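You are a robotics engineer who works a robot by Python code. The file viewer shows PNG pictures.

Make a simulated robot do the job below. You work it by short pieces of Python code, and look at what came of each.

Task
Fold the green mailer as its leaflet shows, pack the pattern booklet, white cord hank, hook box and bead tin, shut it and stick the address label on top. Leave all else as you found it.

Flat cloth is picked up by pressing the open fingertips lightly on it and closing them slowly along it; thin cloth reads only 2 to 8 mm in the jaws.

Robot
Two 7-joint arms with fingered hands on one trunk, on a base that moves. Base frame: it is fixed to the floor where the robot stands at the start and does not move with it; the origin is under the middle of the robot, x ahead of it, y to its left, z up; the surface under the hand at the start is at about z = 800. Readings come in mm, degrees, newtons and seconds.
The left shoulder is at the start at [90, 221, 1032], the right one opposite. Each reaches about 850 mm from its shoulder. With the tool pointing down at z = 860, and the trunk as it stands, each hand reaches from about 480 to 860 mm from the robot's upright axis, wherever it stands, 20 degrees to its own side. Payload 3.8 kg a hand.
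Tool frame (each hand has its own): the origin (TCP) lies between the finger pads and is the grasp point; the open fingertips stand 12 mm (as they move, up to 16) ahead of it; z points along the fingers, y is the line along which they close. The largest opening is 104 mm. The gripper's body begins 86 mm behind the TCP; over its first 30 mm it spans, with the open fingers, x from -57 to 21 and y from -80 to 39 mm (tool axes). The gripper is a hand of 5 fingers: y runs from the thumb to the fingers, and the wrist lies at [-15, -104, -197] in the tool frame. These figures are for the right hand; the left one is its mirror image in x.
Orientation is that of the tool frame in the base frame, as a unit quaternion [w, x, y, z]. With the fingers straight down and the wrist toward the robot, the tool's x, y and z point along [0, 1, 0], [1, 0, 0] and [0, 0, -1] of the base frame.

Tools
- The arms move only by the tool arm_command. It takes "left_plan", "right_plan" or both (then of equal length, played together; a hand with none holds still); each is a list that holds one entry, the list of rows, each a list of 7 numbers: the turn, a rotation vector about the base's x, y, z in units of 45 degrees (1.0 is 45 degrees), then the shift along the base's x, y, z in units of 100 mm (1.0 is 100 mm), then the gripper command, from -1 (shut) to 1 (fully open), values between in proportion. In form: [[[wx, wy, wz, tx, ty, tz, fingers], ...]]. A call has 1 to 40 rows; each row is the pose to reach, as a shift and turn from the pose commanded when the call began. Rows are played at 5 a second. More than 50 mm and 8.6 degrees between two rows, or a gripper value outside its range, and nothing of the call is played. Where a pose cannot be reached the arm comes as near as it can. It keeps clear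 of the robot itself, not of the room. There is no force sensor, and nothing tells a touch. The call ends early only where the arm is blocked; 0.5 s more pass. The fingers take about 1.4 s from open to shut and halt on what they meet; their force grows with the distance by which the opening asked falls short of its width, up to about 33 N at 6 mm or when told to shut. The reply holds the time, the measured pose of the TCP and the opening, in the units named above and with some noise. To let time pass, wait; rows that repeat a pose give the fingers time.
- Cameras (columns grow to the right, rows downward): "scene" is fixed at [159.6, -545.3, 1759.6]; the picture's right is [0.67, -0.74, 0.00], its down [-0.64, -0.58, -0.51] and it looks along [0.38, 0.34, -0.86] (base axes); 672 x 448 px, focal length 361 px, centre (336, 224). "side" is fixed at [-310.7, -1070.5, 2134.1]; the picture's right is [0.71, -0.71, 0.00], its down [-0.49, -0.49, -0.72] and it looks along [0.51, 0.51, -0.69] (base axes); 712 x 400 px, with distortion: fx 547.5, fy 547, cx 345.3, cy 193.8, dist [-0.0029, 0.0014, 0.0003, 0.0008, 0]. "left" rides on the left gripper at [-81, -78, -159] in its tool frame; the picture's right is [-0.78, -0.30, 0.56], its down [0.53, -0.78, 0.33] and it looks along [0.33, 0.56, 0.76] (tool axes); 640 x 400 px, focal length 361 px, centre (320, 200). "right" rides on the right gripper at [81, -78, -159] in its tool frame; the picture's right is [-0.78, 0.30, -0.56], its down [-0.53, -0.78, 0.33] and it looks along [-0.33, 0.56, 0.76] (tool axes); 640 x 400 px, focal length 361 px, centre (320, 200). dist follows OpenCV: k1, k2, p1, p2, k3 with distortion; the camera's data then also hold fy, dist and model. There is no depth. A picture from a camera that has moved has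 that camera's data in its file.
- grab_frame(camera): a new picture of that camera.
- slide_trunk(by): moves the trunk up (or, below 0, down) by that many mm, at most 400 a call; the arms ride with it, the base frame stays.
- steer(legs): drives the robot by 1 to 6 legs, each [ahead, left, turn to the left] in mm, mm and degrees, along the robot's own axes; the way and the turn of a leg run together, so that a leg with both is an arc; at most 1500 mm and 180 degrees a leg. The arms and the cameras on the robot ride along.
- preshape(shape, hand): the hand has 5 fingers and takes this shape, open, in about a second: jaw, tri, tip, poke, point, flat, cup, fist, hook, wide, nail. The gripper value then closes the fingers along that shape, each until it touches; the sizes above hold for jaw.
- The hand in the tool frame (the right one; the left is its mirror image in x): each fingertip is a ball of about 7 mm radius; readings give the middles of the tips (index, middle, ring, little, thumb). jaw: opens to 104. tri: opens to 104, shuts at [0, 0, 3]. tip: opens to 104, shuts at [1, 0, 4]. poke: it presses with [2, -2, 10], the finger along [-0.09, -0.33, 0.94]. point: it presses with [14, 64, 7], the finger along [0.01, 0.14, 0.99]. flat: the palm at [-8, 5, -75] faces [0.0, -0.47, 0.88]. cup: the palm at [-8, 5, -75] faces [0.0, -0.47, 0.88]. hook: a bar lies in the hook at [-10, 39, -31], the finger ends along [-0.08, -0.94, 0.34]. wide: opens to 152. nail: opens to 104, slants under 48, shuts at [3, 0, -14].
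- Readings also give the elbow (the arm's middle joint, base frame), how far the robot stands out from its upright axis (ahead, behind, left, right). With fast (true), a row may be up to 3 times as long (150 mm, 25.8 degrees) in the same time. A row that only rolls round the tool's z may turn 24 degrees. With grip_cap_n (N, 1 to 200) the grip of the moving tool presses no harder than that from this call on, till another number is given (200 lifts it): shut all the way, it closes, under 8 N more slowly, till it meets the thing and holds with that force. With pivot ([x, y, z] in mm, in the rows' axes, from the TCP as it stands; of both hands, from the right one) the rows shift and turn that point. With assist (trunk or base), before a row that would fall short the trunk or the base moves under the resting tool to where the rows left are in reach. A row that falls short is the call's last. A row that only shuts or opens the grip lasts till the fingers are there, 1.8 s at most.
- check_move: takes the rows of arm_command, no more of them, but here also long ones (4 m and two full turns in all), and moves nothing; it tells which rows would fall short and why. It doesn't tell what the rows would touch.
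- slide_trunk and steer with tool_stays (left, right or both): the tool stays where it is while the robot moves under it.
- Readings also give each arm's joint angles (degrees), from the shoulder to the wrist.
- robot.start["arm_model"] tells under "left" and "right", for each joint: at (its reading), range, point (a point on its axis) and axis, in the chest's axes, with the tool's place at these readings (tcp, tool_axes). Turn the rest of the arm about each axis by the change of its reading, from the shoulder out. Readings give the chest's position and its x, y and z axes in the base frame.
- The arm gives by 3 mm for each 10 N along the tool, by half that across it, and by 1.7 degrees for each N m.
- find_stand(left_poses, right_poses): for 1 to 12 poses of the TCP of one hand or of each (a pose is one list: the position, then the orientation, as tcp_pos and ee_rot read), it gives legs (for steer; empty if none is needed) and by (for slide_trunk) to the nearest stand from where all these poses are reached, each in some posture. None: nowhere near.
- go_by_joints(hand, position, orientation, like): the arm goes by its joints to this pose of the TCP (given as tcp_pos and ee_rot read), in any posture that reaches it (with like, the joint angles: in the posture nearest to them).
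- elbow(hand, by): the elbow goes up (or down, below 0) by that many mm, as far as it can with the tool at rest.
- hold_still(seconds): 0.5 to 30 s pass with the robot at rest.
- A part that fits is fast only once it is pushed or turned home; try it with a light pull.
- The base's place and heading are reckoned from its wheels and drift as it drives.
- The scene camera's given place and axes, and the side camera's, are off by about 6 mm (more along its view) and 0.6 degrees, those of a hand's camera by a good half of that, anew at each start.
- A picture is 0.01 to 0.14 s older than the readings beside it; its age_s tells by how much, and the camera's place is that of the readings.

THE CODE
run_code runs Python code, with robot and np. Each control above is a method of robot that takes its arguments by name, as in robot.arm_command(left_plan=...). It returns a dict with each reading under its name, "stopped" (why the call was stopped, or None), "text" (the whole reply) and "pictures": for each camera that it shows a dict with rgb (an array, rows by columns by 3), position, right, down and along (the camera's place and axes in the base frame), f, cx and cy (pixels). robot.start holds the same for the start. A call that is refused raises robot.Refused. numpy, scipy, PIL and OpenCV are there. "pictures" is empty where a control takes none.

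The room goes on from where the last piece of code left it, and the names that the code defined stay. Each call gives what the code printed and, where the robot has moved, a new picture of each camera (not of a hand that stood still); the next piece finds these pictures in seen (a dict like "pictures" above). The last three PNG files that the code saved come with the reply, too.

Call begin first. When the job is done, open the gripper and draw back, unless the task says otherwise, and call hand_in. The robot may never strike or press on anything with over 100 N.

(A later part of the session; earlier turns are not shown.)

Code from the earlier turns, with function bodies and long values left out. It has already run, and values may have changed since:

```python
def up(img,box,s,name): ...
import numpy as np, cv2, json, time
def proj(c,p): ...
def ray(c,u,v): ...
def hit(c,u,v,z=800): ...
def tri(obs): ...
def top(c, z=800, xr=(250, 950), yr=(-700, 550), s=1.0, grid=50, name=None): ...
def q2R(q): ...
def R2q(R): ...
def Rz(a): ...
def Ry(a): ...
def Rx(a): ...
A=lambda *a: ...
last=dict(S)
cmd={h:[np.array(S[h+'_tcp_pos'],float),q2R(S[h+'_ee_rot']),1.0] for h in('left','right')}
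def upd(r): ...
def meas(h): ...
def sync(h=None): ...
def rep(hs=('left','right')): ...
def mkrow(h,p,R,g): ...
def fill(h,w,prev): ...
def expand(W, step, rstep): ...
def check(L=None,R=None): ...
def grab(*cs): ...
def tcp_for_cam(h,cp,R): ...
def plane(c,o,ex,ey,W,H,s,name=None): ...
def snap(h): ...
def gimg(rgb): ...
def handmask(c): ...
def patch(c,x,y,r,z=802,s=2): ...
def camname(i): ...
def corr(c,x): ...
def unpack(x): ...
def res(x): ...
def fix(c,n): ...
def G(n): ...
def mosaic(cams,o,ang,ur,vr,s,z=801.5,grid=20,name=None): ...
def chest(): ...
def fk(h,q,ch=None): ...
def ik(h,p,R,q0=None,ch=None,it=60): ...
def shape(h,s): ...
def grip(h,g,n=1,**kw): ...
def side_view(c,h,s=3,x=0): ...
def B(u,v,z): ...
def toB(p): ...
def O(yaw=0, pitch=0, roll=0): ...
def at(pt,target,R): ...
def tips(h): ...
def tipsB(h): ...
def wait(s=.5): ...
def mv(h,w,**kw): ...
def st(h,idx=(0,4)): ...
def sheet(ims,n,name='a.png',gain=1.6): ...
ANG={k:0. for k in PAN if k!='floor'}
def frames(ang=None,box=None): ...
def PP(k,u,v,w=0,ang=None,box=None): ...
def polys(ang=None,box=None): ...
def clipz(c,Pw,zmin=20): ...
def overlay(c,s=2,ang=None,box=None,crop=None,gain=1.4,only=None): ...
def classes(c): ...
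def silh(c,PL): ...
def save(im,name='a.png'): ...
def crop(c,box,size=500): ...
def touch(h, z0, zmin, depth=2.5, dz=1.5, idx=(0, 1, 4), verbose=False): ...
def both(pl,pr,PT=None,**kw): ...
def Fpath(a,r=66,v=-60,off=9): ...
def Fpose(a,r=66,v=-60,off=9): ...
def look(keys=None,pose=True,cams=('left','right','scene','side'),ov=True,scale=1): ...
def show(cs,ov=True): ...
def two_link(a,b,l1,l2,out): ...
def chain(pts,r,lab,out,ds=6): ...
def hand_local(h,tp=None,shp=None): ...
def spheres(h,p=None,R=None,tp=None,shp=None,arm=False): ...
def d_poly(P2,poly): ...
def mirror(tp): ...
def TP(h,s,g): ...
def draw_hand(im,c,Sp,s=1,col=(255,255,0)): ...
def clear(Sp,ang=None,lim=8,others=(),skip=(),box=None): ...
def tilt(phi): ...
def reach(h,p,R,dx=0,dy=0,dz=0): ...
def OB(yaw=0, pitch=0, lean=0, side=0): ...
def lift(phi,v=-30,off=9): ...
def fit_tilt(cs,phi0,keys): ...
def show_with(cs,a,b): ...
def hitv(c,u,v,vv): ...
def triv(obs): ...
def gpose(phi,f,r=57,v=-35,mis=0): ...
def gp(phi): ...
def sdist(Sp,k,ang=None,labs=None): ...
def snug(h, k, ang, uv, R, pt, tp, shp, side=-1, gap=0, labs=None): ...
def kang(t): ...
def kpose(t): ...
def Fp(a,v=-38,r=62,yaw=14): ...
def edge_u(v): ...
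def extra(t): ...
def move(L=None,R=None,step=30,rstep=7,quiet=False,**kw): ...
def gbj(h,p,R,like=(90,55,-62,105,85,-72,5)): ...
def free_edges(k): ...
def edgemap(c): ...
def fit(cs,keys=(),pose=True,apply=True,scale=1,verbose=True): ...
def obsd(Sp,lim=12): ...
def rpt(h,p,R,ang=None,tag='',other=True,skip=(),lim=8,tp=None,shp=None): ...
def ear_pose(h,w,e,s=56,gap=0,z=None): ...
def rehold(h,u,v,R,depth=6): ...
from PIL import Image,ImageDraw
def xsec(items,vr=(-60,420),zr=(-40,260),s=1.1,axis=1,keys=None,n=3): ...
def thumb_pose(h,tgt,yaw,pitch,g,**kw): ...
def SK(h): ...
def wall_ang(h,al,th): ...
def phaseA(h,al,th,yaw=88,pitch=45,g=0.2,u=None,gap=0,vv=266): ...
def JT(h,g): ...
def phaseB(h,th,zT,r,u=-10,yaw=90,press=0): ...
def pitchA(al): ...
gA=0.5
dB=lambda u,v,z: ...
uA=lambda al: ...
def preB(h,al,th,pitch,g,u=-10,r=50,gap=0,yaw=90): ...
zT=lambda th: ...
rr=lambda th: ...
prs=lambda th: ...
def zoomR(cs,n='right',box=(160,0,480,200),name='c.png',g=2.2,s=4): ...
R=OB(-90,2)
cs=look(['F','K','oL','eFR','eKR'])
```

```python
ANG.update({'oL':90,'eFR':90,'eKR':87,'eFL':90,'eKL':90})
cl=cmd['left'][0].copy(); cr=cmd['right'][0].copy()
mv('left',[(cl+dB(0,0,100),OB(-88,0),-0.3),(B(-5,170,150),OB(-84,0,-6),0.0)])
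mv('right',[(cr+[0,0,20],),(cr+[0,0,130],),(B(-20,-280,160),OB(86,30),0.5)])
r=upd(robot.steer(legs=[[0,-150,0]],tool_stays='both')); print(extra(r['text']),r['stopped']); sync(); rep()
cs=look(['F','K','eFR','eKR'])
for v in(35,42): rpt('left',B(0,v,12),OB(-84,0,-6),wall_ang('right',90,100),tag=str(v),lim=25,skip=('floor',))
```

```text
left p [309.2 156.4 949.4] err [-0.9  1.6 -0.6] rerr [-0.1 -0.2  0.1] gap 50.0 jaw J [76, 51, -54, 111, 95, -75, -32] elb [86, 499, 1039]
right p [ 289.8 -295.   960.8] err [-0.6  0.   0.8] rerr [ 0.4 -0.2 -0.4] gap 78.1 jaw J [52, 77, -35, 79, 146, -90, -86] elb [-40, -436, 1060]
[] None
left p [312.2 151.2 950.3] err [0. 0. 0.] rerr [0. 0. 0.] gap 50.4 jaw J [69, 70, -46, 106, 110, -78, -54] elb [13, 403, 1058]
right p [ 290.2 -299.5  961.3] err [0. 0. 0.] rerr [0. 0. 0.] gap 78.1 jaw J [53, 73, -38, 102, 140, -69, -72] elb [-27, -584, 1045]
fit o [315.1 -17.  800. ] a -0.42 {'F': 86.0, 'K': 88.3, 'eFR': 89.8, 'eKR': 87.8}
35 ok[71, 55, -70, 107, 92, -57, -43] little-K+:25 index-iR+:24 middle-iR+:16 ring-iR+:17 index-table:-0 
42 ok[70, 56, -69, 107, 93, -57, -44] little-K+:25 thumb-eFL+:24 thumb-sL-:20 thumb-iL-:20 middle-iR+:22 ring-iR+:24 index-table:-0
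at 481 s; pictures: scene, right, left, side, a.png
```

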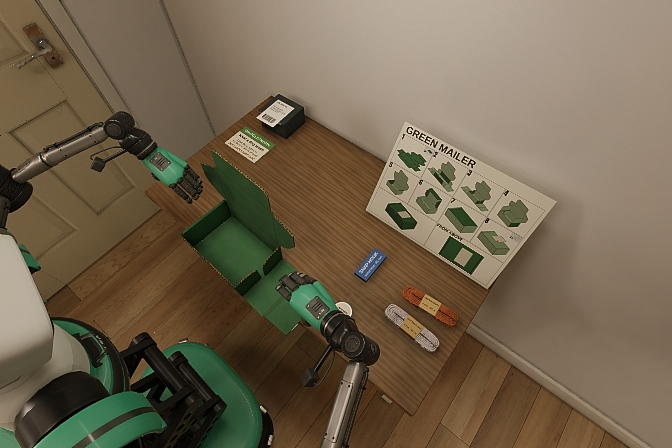

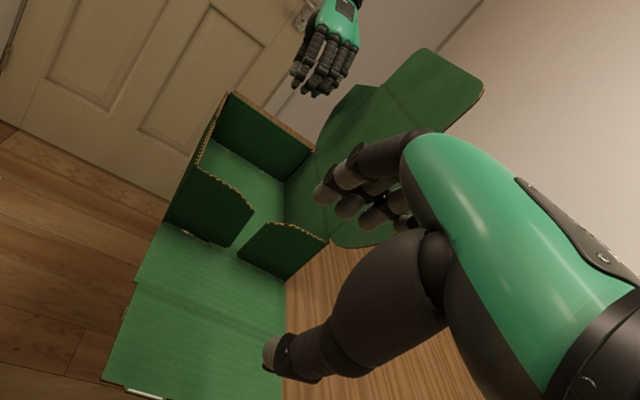

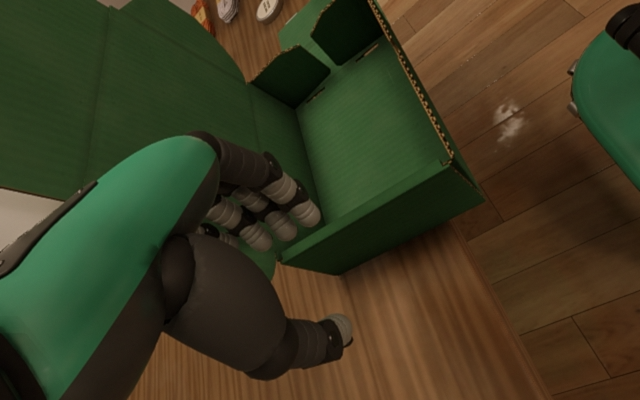

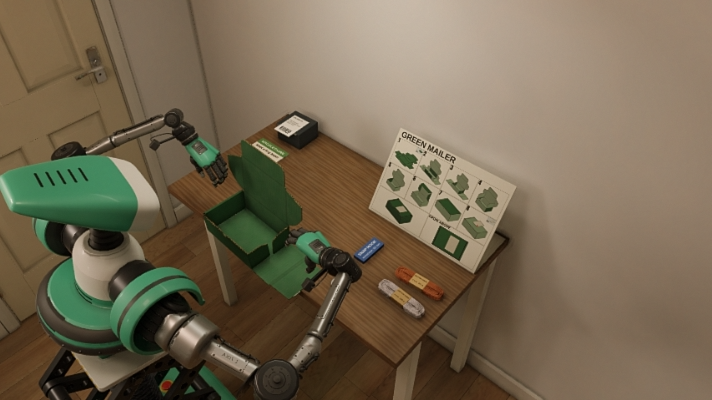

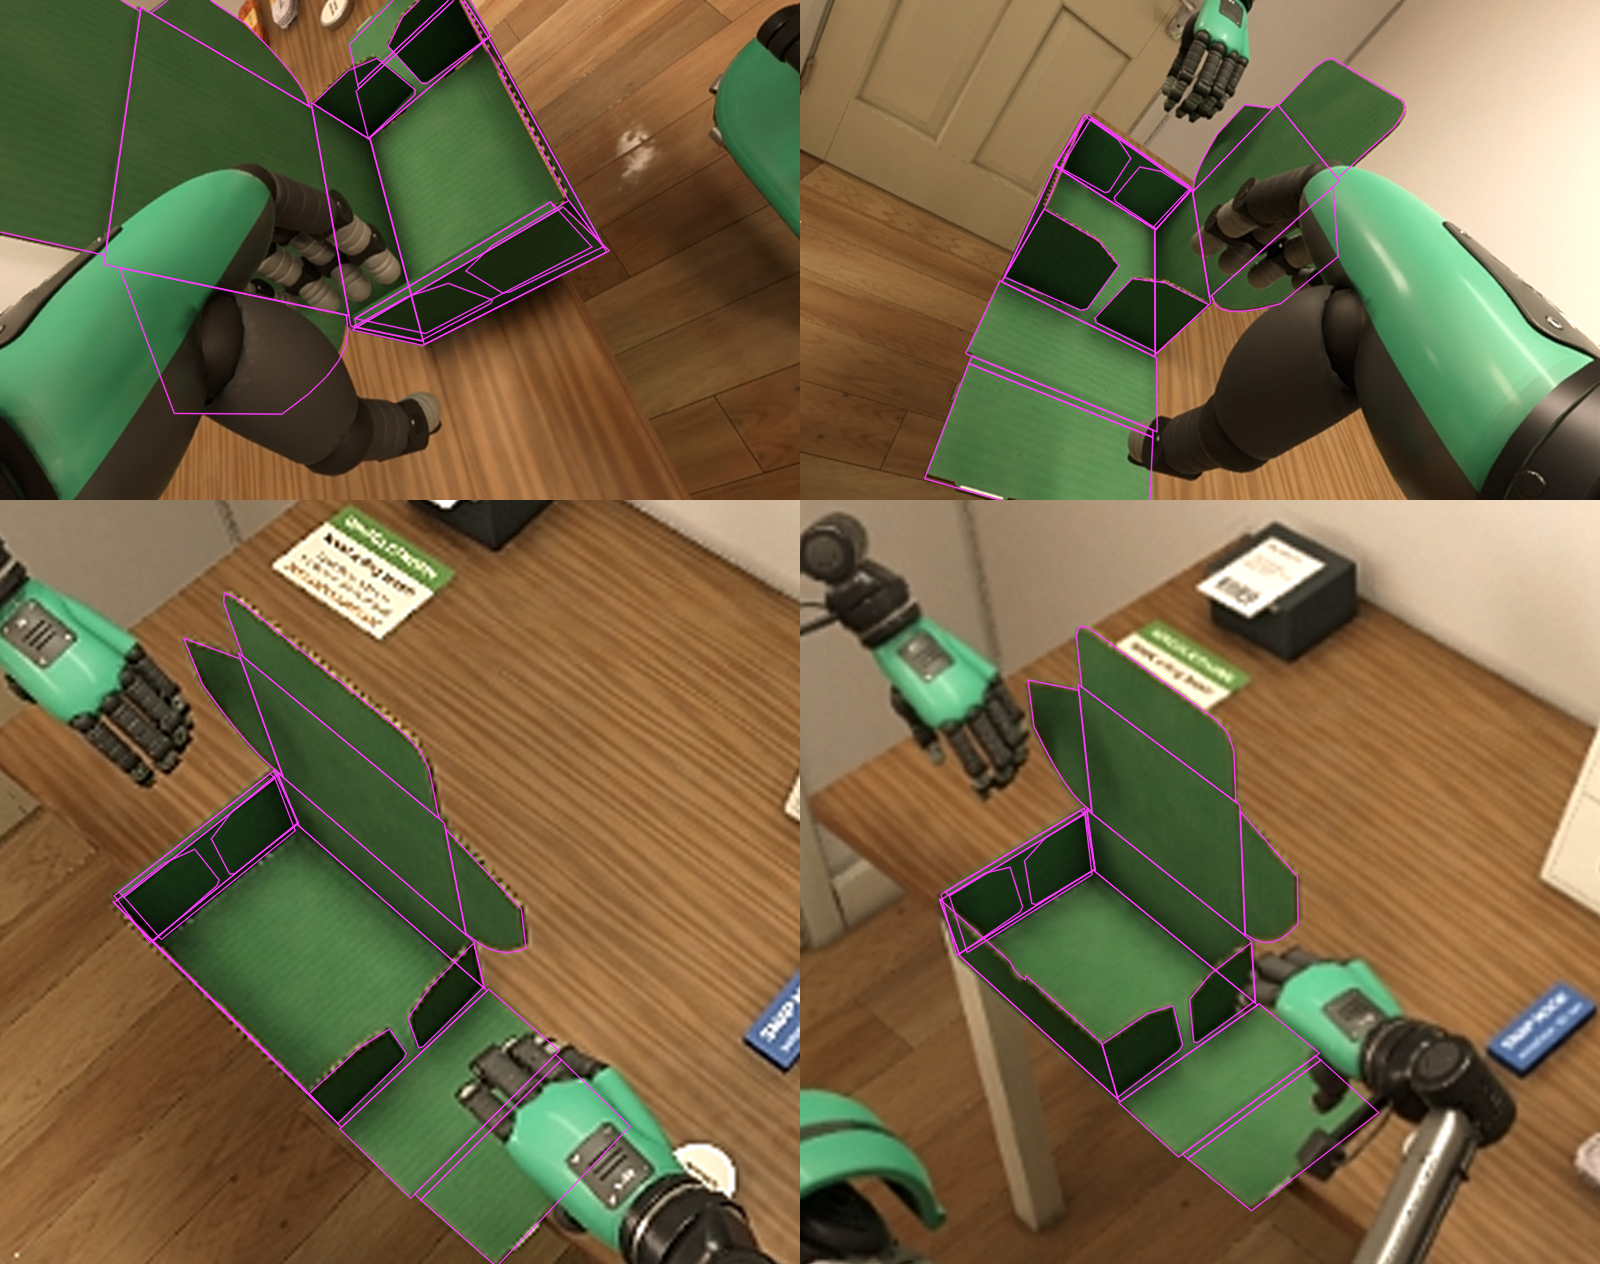

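```python
mv('left',[(B(0,42,130),OB(-84,0,-6)),(B(0,42,14),)])
touch('left',9,2,depth=6)
cs=look(['F','K'])
uA=lambda al: np.interp(al,[0,30,90],[-62,-61,-48])
p0,R0,g0=phaseA('right',0,0,pitch=42,g=gA,u=uA(0))
pre=[(p0+dB(-3,-40,70),R0,g0),(p0+dB(-3,-40,-4),),(p0+dB(0,0,-4),)]
for w in pre: rpt('right',w[0],R0,tp=JT('right',g0),shp='jaw',tag='pre',lim=10)
b0=phaseB('right',50,zT(50),rr(50)); a0=preB('right',55.6,29,b0[3],b0[2],gap=10)
rpt('right',a0[0],a0[1],wall_ang('right',56,29),tp=JT('right',a0[2]),shp='jaw',tag='a0',lim=10)
rpt('right',a0[0]+dB(0,-25,15),a0[1],wall_ang('right',56,29),tp=JT('right',a0[2]),shp='jaw',tag='a0',lim=10)
mv('right',pre)
print(tipsB('right').round())
```

```text
left p [314.6  26.4 816.7] err [-0.8  1.4  2.7] rerr [-0.2 -0.1 -0.3] gap 50.7 jaw J [62, 54, -58, 108, 89, -62, -44] elb [55, 352, 996]
l cmd [ 0. 42.  9.] err [-0.7  1.2  7.5] rot [ 0.  -0.3 -0.2] gap 51.4 | i [-6.2, 32.0, 4.5] B[-3.1 10.7 11.7] | m [11.2, 33.2, 3.7] B[14.1 11.3 14.4] | t [0.1, -34.3, 3.0] B[-3.7 77.3 13.1]
fit o [313.9 -17.1 800. ] a -0.32 {'F': 86.2, 'K': 88.2}
pre ok[17, 61, -13, 100, 139, -73, -87]  
pre ok[19, 58, -23, 91, 139, -73, -98]  
pre ok[23, 57, -30, 95, 139, -67, -97] thumb-iR-:2 
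a0 ok[31, 43, -20, 87, 138, -77, -86]  
a0 ok[31, 45, -17, 87, 139, -80, -84]  
right p [ 249.9 -248.8  789.6] err [-1.6  2.  -2.2] rerr [ 0.1  0.  -0. ] gap 78.1 jaw J [30, 62, -40, 95, 146, -63, -101] elb [-38, -558, 964]
[[ -68. -195.   17.]
 [ -51. -195.   18.]
 [ -35. -199.   20.]
 [ -20. -208.   31.]
 [ -64. -264.  -44.]]
at 487 s; pictures: scene, right, left, side, a.png
```

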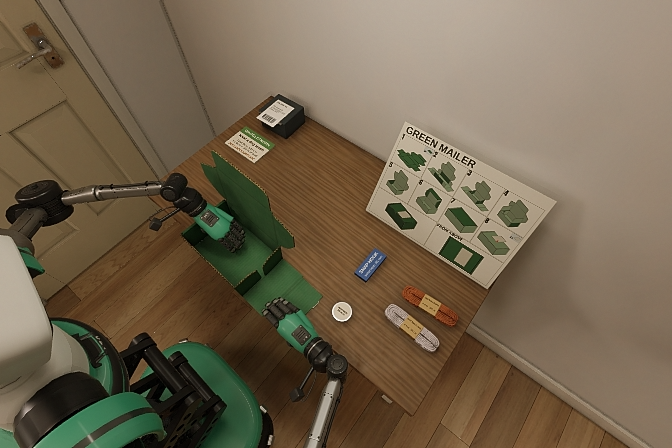

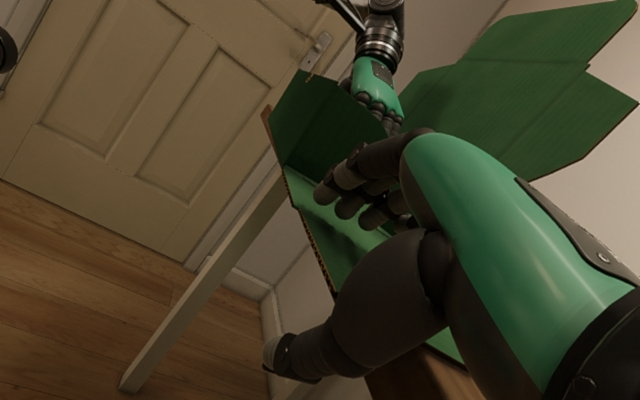

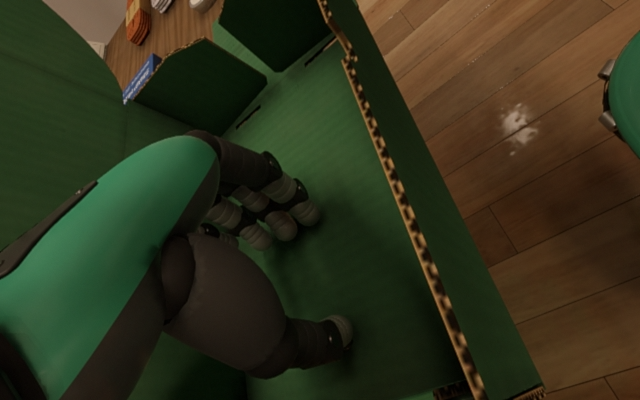

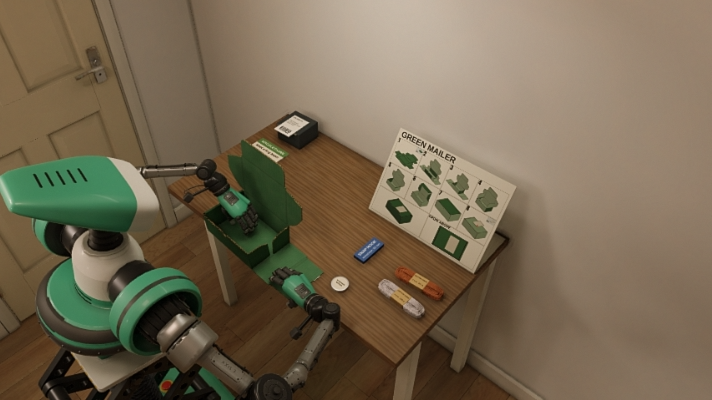

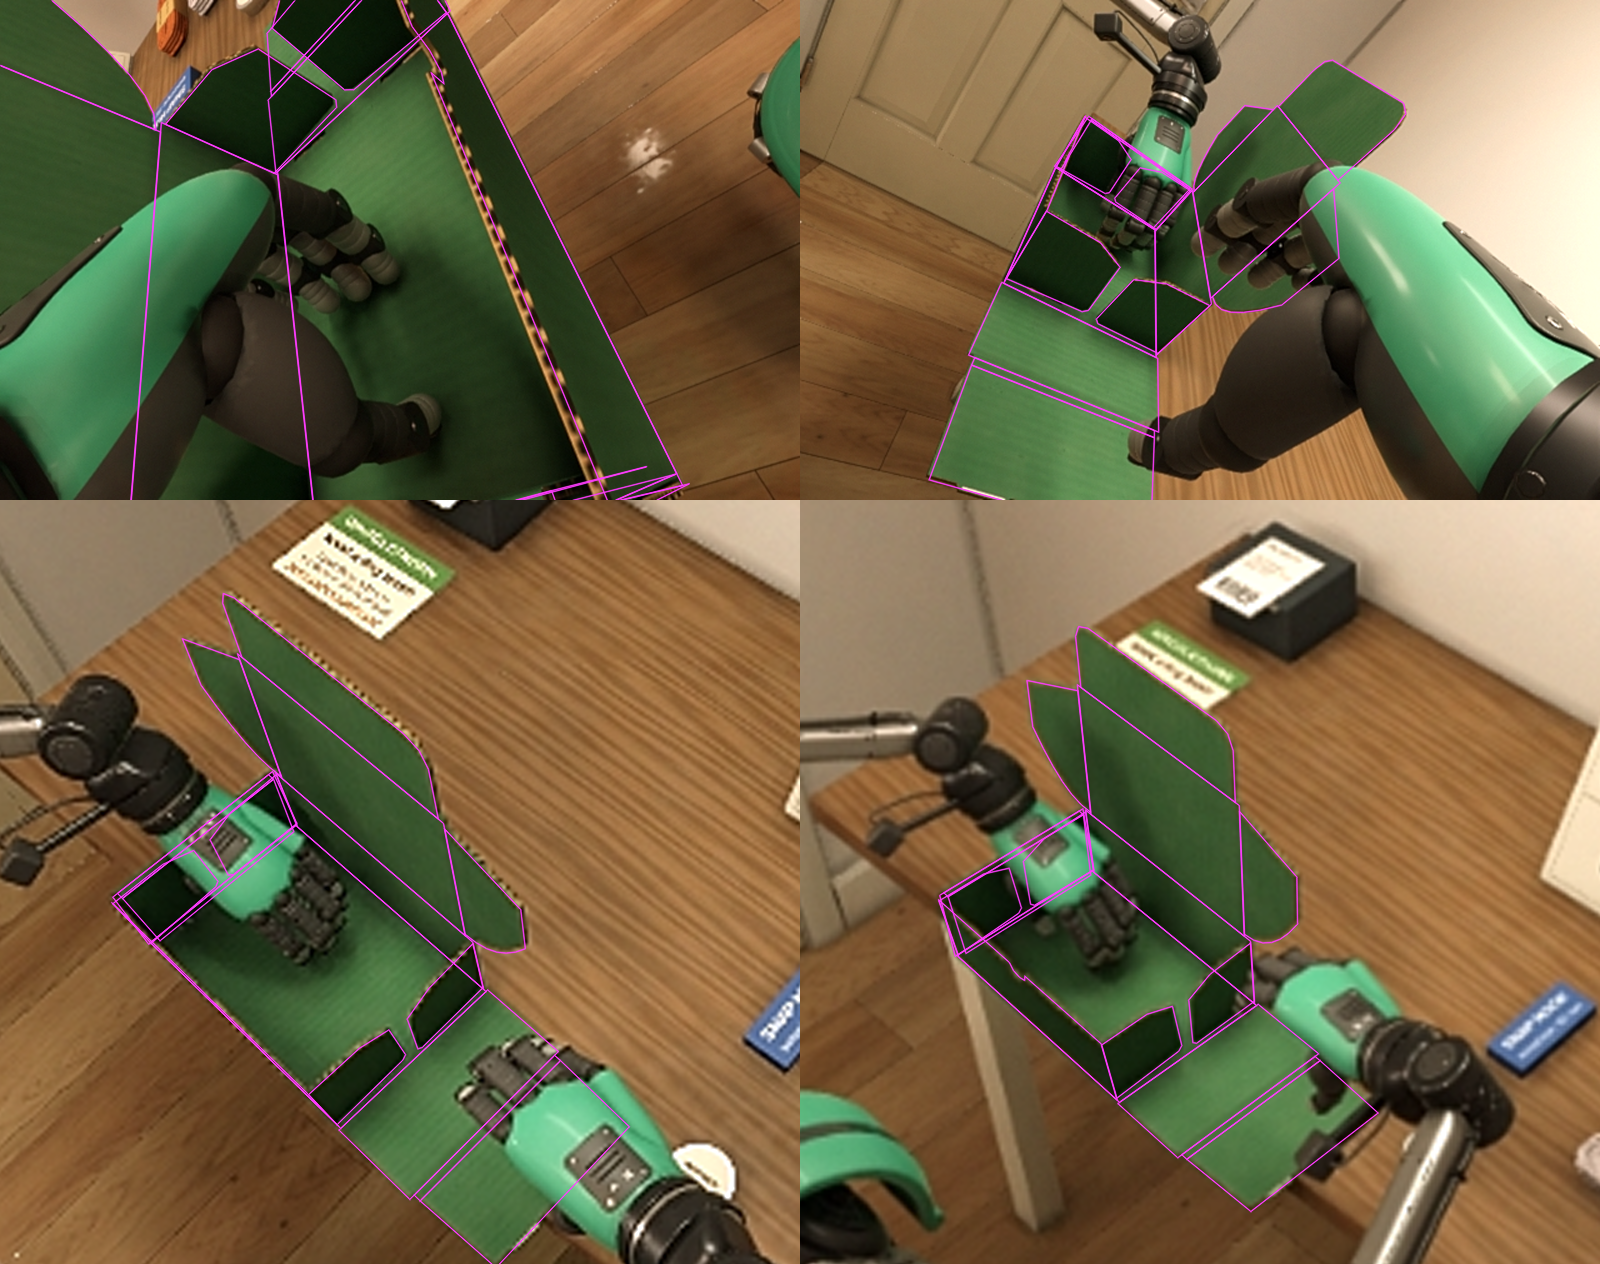

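```python
h='right'
WA=[phaseA(h,al,0,pitch=42,g=gA,u=uA(al)) for al in range(0,49,6)]+[phaseA(h,al,6,pitch=42,g=gA,u=uA(al)) for al in range(50,91,8)]+[phaseA(h,90,th,pitch=42,g=gA,u=-48,vv=264) for th in (16,28,40,52,64)]
back=[phaseA(h,90,th,pitch=42,g=gA,u=-48,vv=264) for th in (50,35)]+[phaseA(h,al,28,pitch=42,g=gA,u=-48,vv=264) for al in range(84,38,-9)]
mv(h,WA+back)
c=cmd[h][0].copy()
mv(h,[(c+dB(0,-12,26),),(c+dB(10,-80,26),)])
ANG.update({'oR':56,'sR':24,'iR':3})
cs=look(['oR','sR','F','K','eFR','eKR'])
```

```text
right p [ 265.  -197.7  942.5] err [-0.8  0.6  1. ] rerr [-0.  -0.1 -0. ] gap 80.0 jaw J [44, 65, -38, 110, 143, -56, -77] elb [-18, -565, 1002]
right p [ 275.2 -277.1  966.4] err [-0.1  1.2 -1.1] rerr [ 0.1 -0.1 -0.2] gap 80.0 jaw J [43, 71, -33, 102, 151, -67, -81] elb [-37, -578, 1028]
fit o [314.  -18.3 800. ] a -0.25 {'oR': 56.6, 'sR': 23.0, 'F': 86.7, 'K': 88.2, 'eFR': 92.3, 'eKR': 86.8}
at 494 s; pictures: scene, right, side, a.png
```

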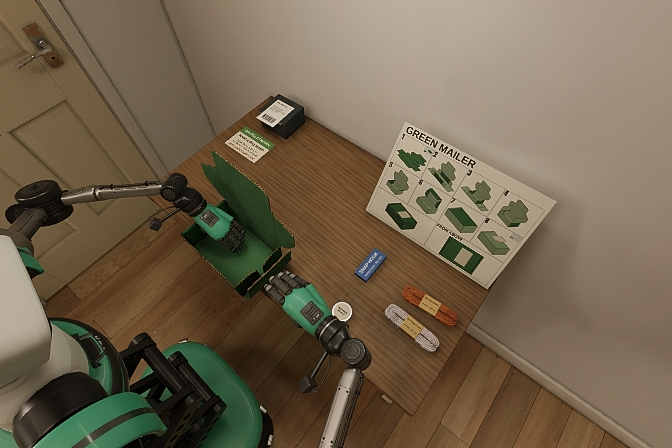

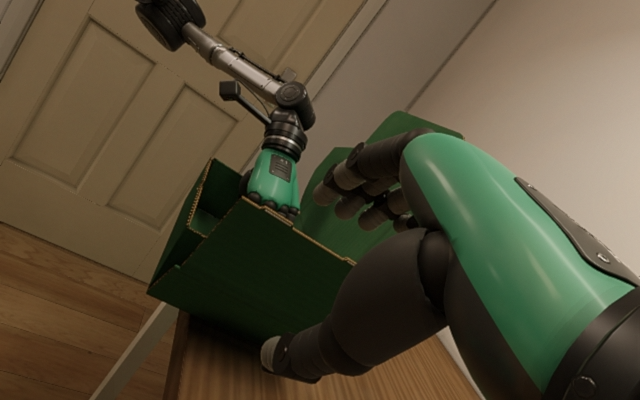

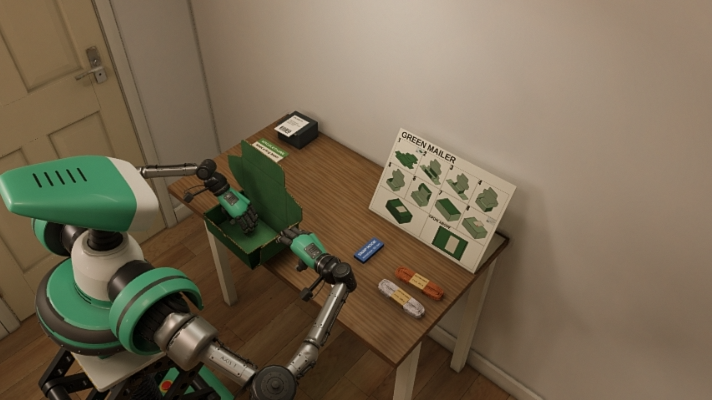

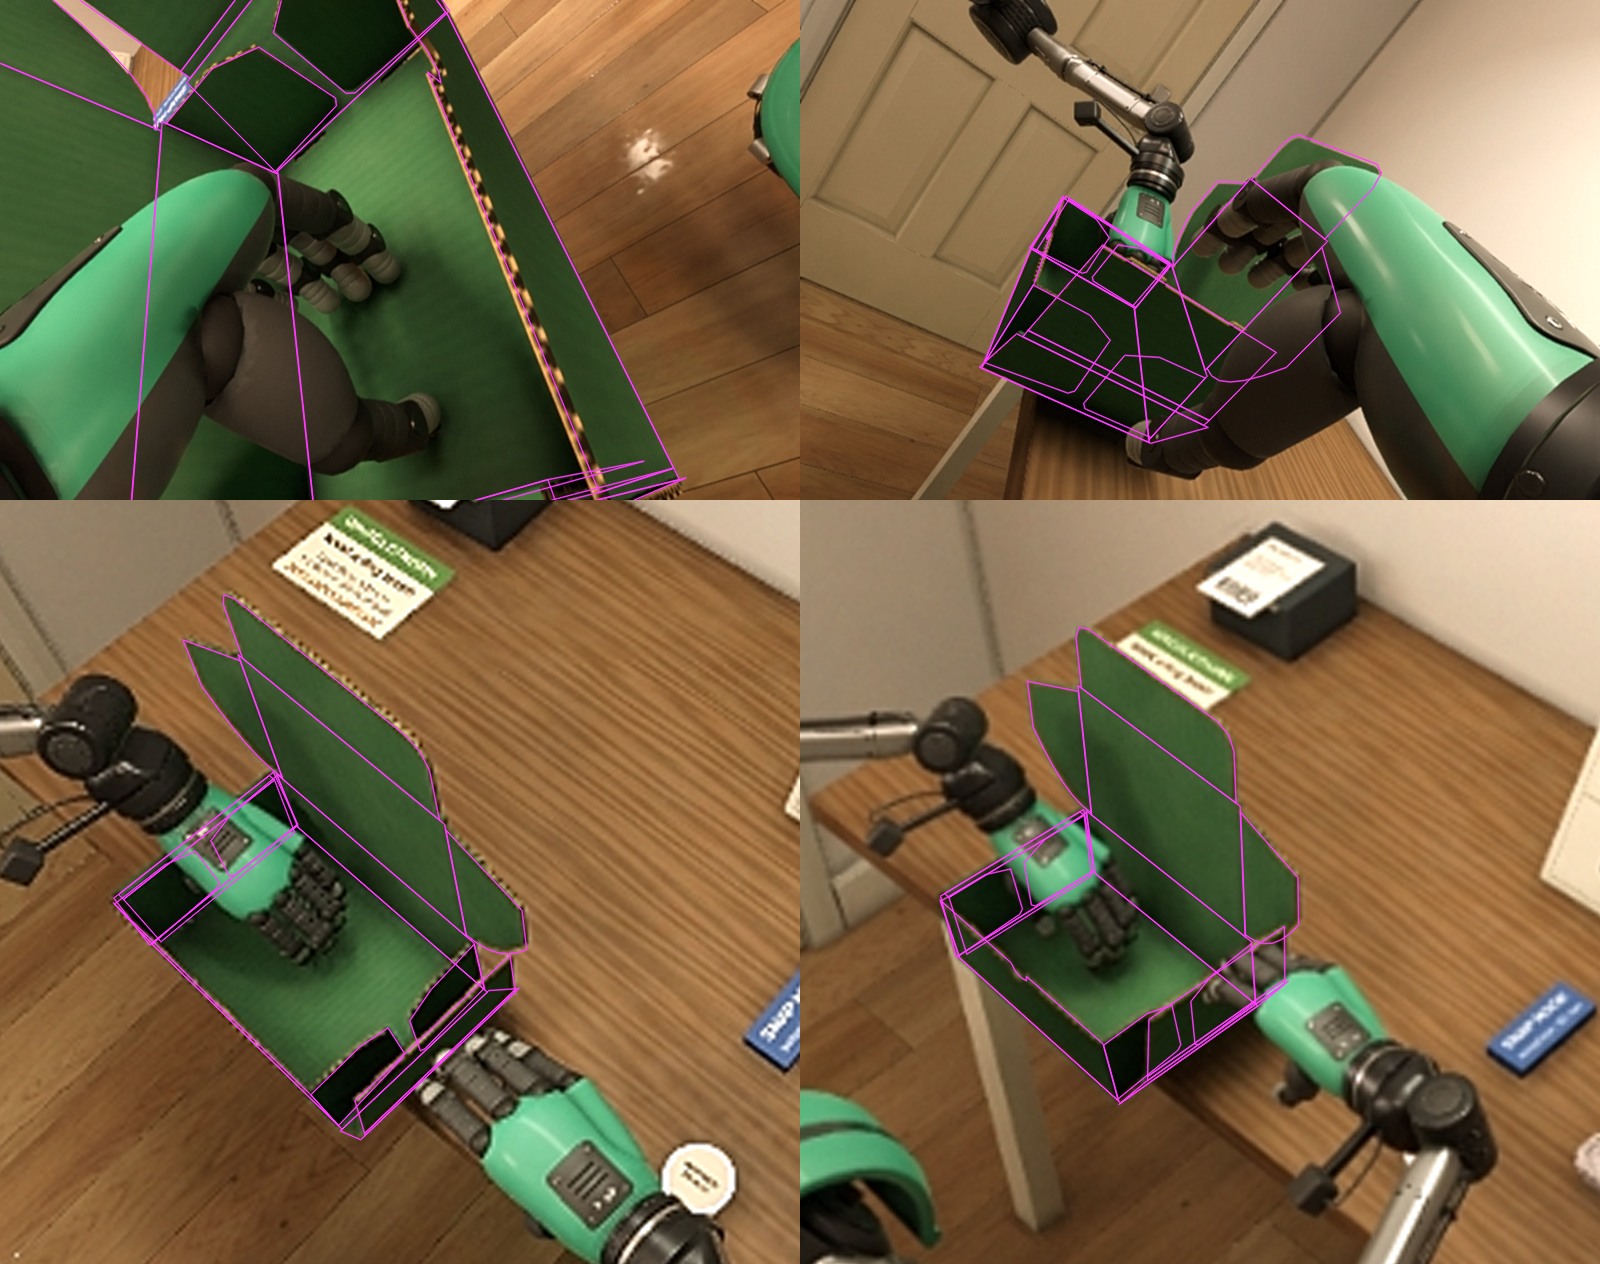

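```python
b0=phaseB(h,50,zT(50),rr(50)); a0=preB(h,56.6,26,b0[3],b0[2],gap=10)
mv(h,[(a0[0]+dB(0,-25,15),a0[1],a0[2]),a0])
prs=lambda th: np.interp(th,[50,110,180],[-3,-2,-2])
W=[preB(h,al,th,b0[3],b0[2],gap=gp) for al,th,gp in((58,26,0),(68,35,0),(78,43,1),(85,47,2))]
for th in (50,60,70,80,90,100,110,120,130):
    p,R,g,pi=phaseB(h,th,zT(th),rr(th),press=prs(th)); W.append((p,R,g))
mv(h,W,rstep=8)
ANG.update(wall_ang(h,90,130))
print(tipsB(h).round())
cs=look()
```

```text
right p [ 302.7 -231.4  888.3] err [-0.4  0.5 -0.8] rerr [0.1 0.1 0. ] gap 71.7 jaw J [35, 48, -28, 87, 145, -75, -90] elb [-6, -519, 928]
right p [ 302.2 -114.6  850.1] err [-1.2  1.5 -0.9] rerr [ 0.   0.  -0.2] gap 52.3 jaw J [67, 41, -61, 101, 96, -64, -43] elb [93, -482, 985]
[[ -17.  -62.   51.]
 [  -1.  -60.   52.]
 [  15.  -64.   53.]
 [  31.  -66.   67.]
 [ -12. -126.   43.]]
at 499 s; pictures: scene, right, side, a.png
```

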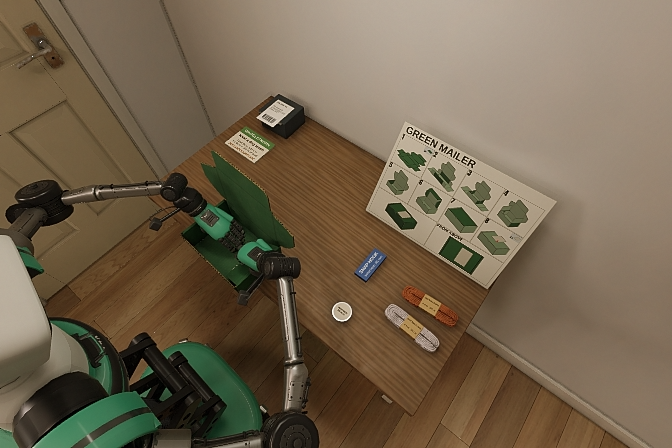

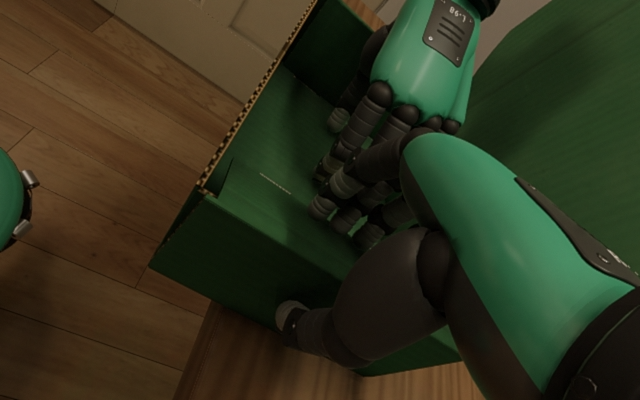

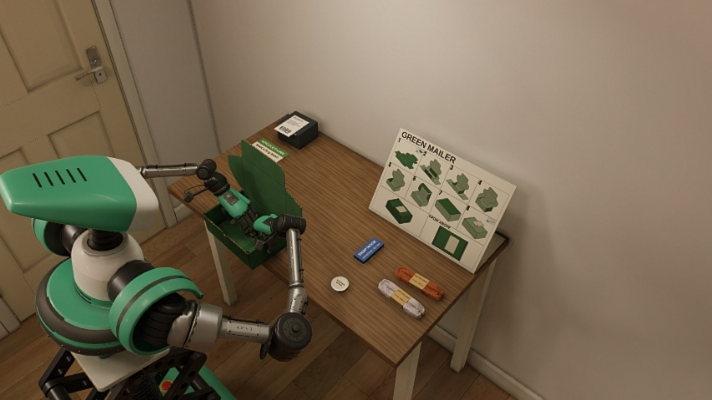

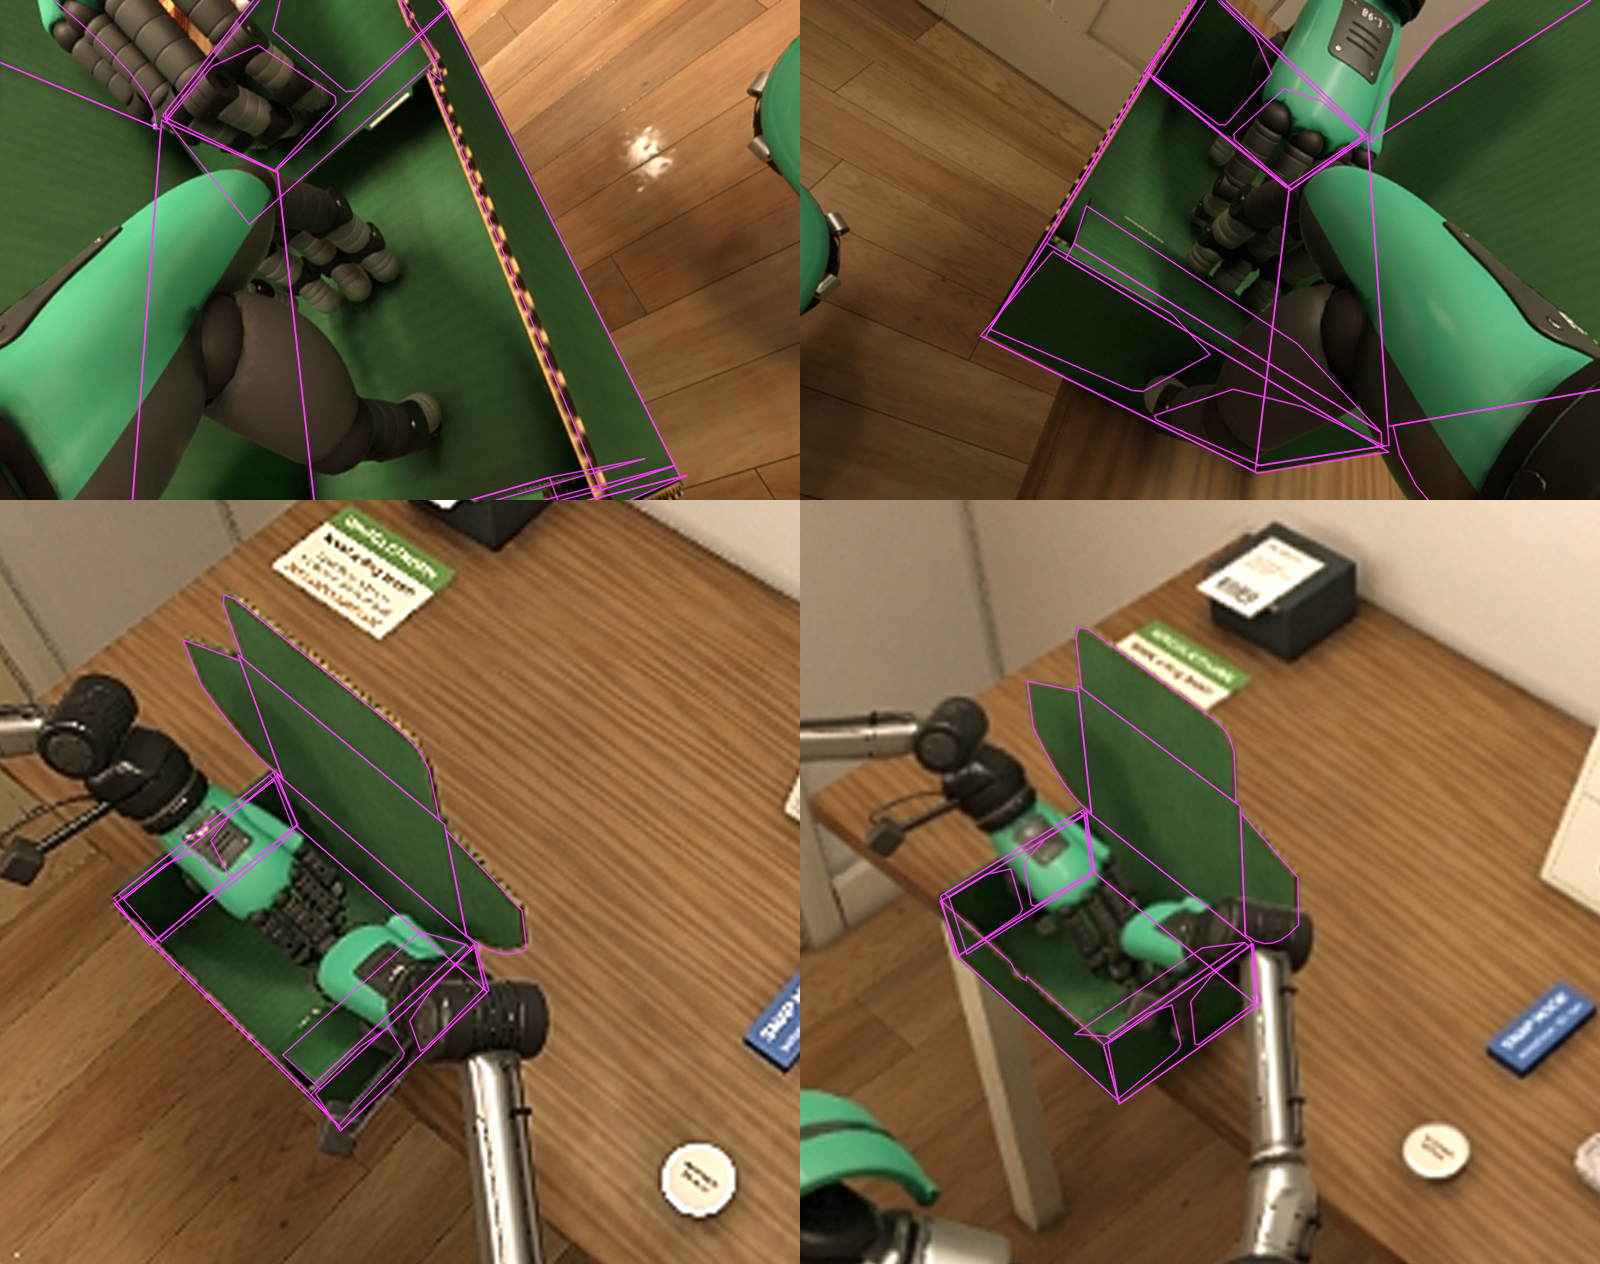

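```python
W=[]
for th in (140,150,160,170):
    p,R,g,pi=phaseB(h,th,zT(th),rr(th),press=-2.5); W.append((p,R,g))
W+=[(B(-10,-116,29),OB(90,-1),-1.0)]*3
mv(h,W,rstep=8,grip_cap_n=200)
ANG.update(wall_ang(h,90,180))
print(tipsB(h).round(1)[[0,1,4]].tolist())
for pi,dv in((3,1.5),(6,2.5),(9,3)):
    t=tipsB(h)
    if t[0,1]-t[4,1]<20: break
    R=OB(90,pi)
    mv(h,[(at(A(0,0,3),B(-10,-115.5-dv,27),R),R,-1.0)]*2)
    print(tipsB(h).round(1)[[0,1,4]].tolist())
cs=look(); zoomR(cs,'left')
```

```text
right p [ 304.6 -129.3  831.8] err [1.1 4.9 2.8] rerr [ 0.2 -0.2  0. ] gap 32.3 jaw J [70, 40, -64, 101, 90, -69, -39] elb [100, -479, 994]
[[-15.8, -84.9, 27.6], [1.6, -84.1, 27.6], [-9.7, -124.4, 31.4]]
right p [ 302.7 -131.3  831.6] err [-0.8  4.1  1.6] rerr [ 0.4 -0.2  0.1] gap 29.3 jaw J [67, 42, -62, 101, 93, -67, -43] elb [90, -484, 988]
[[-16.7, -87.7, 29.0], [0.2, -86.9, 29.1], [-10.9, -123.2, 31.5]]
right p [ 303.8 -134.6  832.1] err [0.3 2.  2.1] rerr [-0.2  0.  -0.2] gap 25.5 jaw J [66, 43, -61, 101, 95, -65, -45] elb [85, -488, 986]
[[-16.8, -94.3, 29.8], [1.0, -94.8, 30.1], [-11.2, -124.1, 30.9]]
right p [ 303.9 -137.8  830.4] err [ 0.4 -0.6  0.4] rerr [-0.4 -0.1  0.1] gap 15.2 jaw J [64, 44, -60, 101, 98, -64, -48] elb [77, -497, 981]
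[[-16.0, -104.4, 29.7], [1.9, -104.6, 29.0], [-10.6, -122.5, 30.7]]
at 504 s; pictures: scene, right, side, a.png, c.png
```

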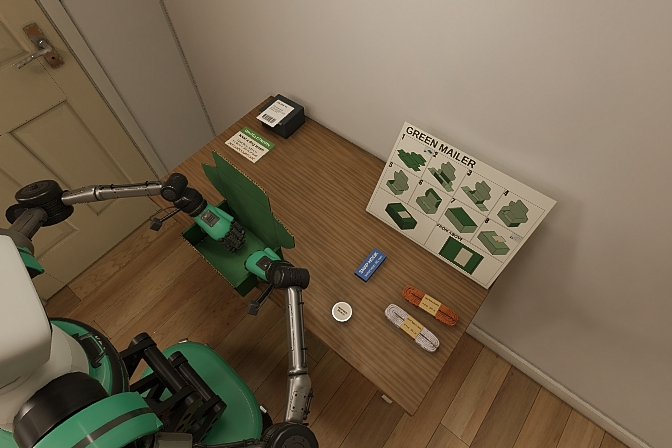

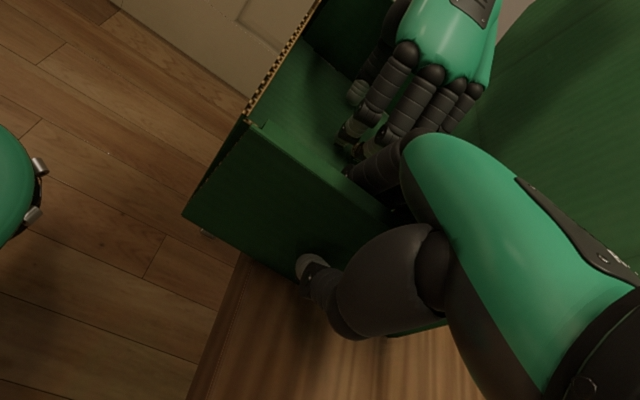

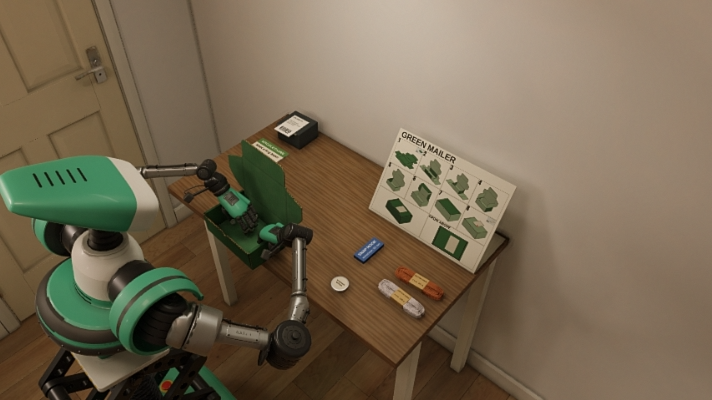

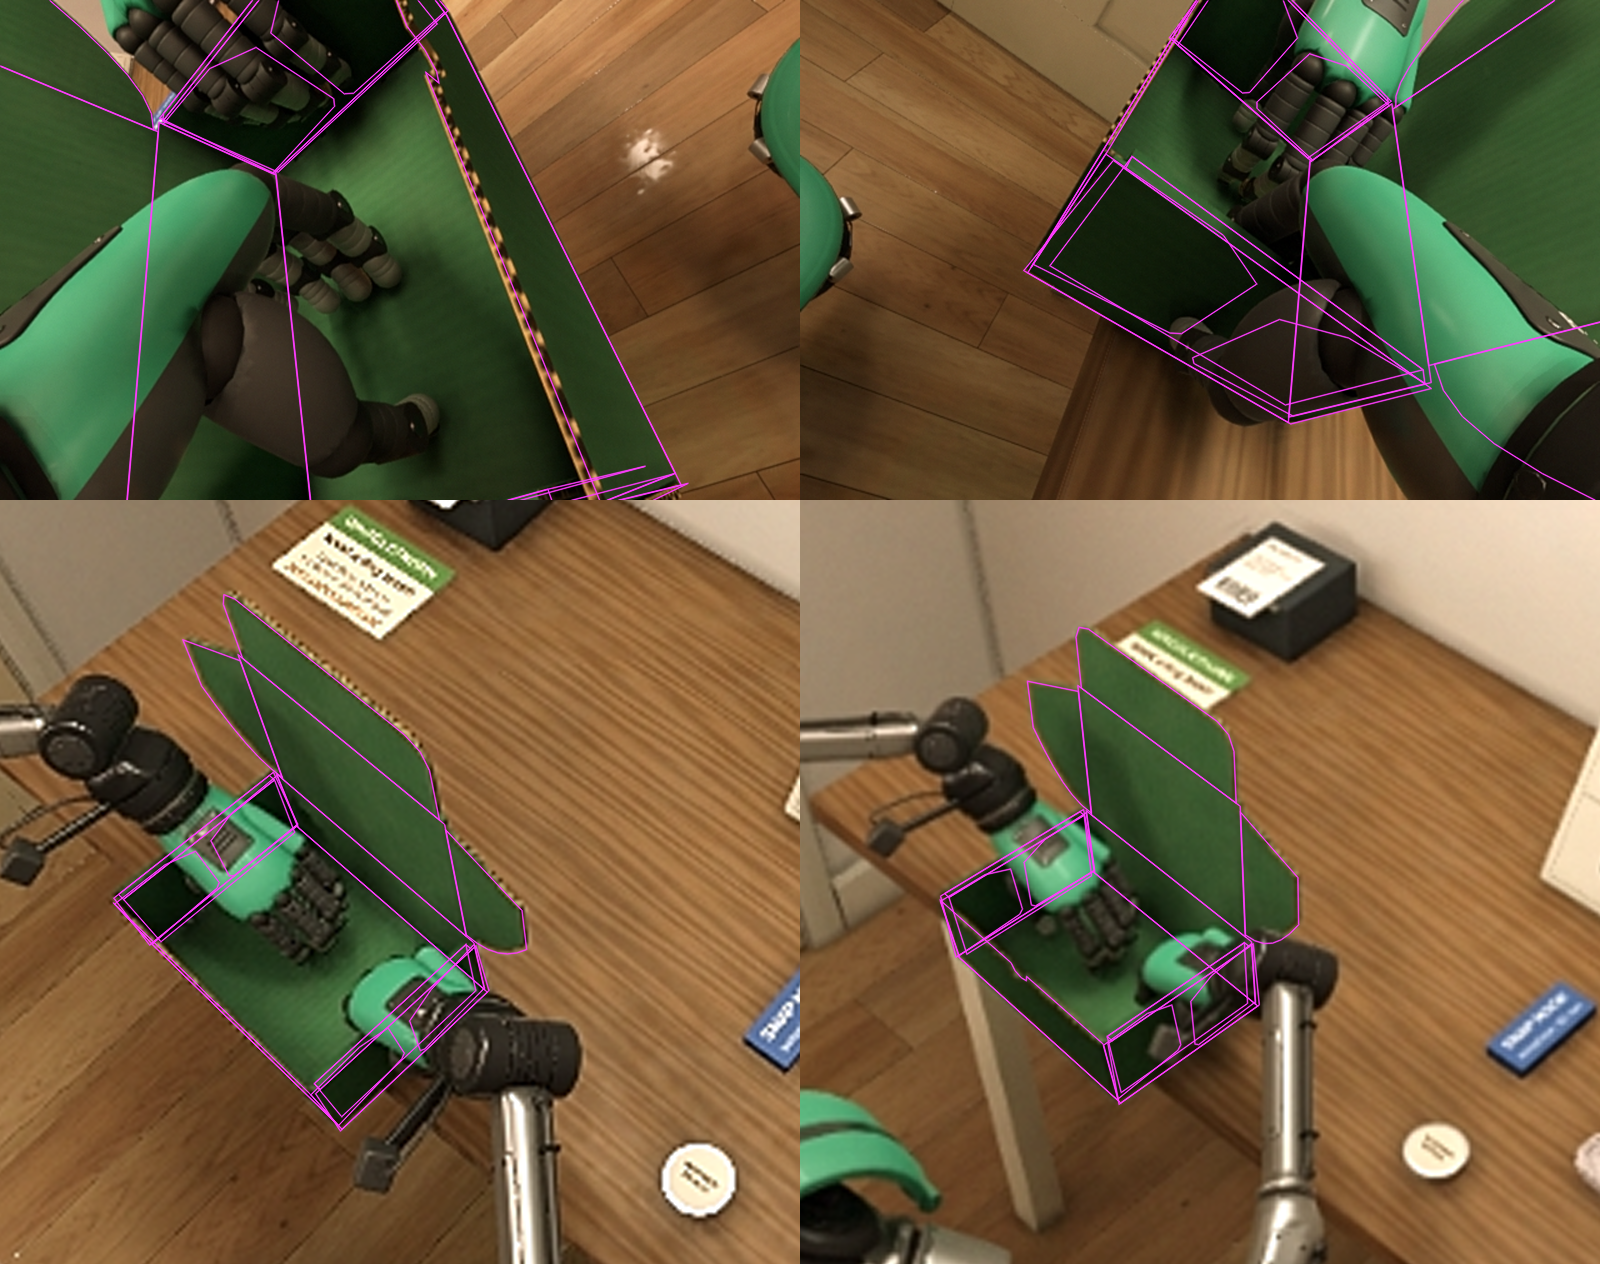

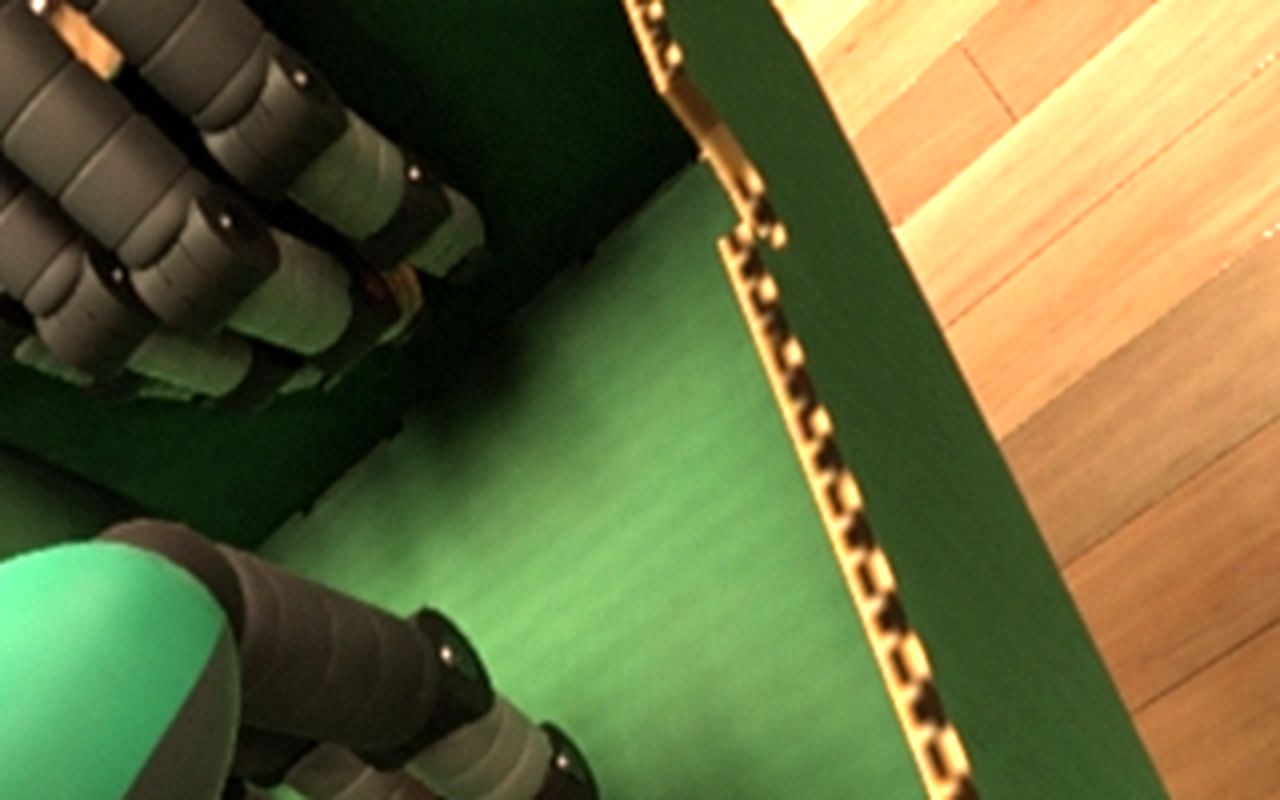

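```python
R=OB(90,2)
mv(h,[(at(A(0,0,3),B(-10,-115.5,26.5),R),R,-1.0)]*2)
mv(h,[(None,None,-0.4)]*3)
wait(0.5)
c=cmd[h][0].copy()
mv(h,[(c+[0,0,100],OB(88,0),-0.3),(B(-5,-170,150),OB(84,0,-6),0.0)])
ANG.update({'eFR':90,'eKR':90})
cs=look(['F','K']); zoomR(cs,'left',g=2.8)
```

```text
right p [ 303.4 -135.5  830.9] err [-0.1 -1.6  1.4] rerr [-0.2  0.   0. ] gap 13.7 jaw J [69, 42, -64, 101, 93, -67, -42] elb [95, -485, 995]
right p [ 304.6 -133.1  828.8] err [ 1.1  0.8 -0.7] rerr [-0.2  0.  -0.1] gap 29.6 jaw J [69, 42, -64, 101, 92, -67, -42] elb [95, -485, 995]
right p [ 310.2 -186.1  949.9] err [ 1.9  2.2 -0.1] rerr [ 0.  -0.2 -0.1] gap 49.2 jaw J [78, 51, -56, 110, 96, -74, -32] elb [81, -520, 1040]
fit o [315.  -15.5 800. ] a -0.29 {'F': 86.4, 'K': 88.0}
at 509 s; pictures: scene, right, side, a.png, c.png
```

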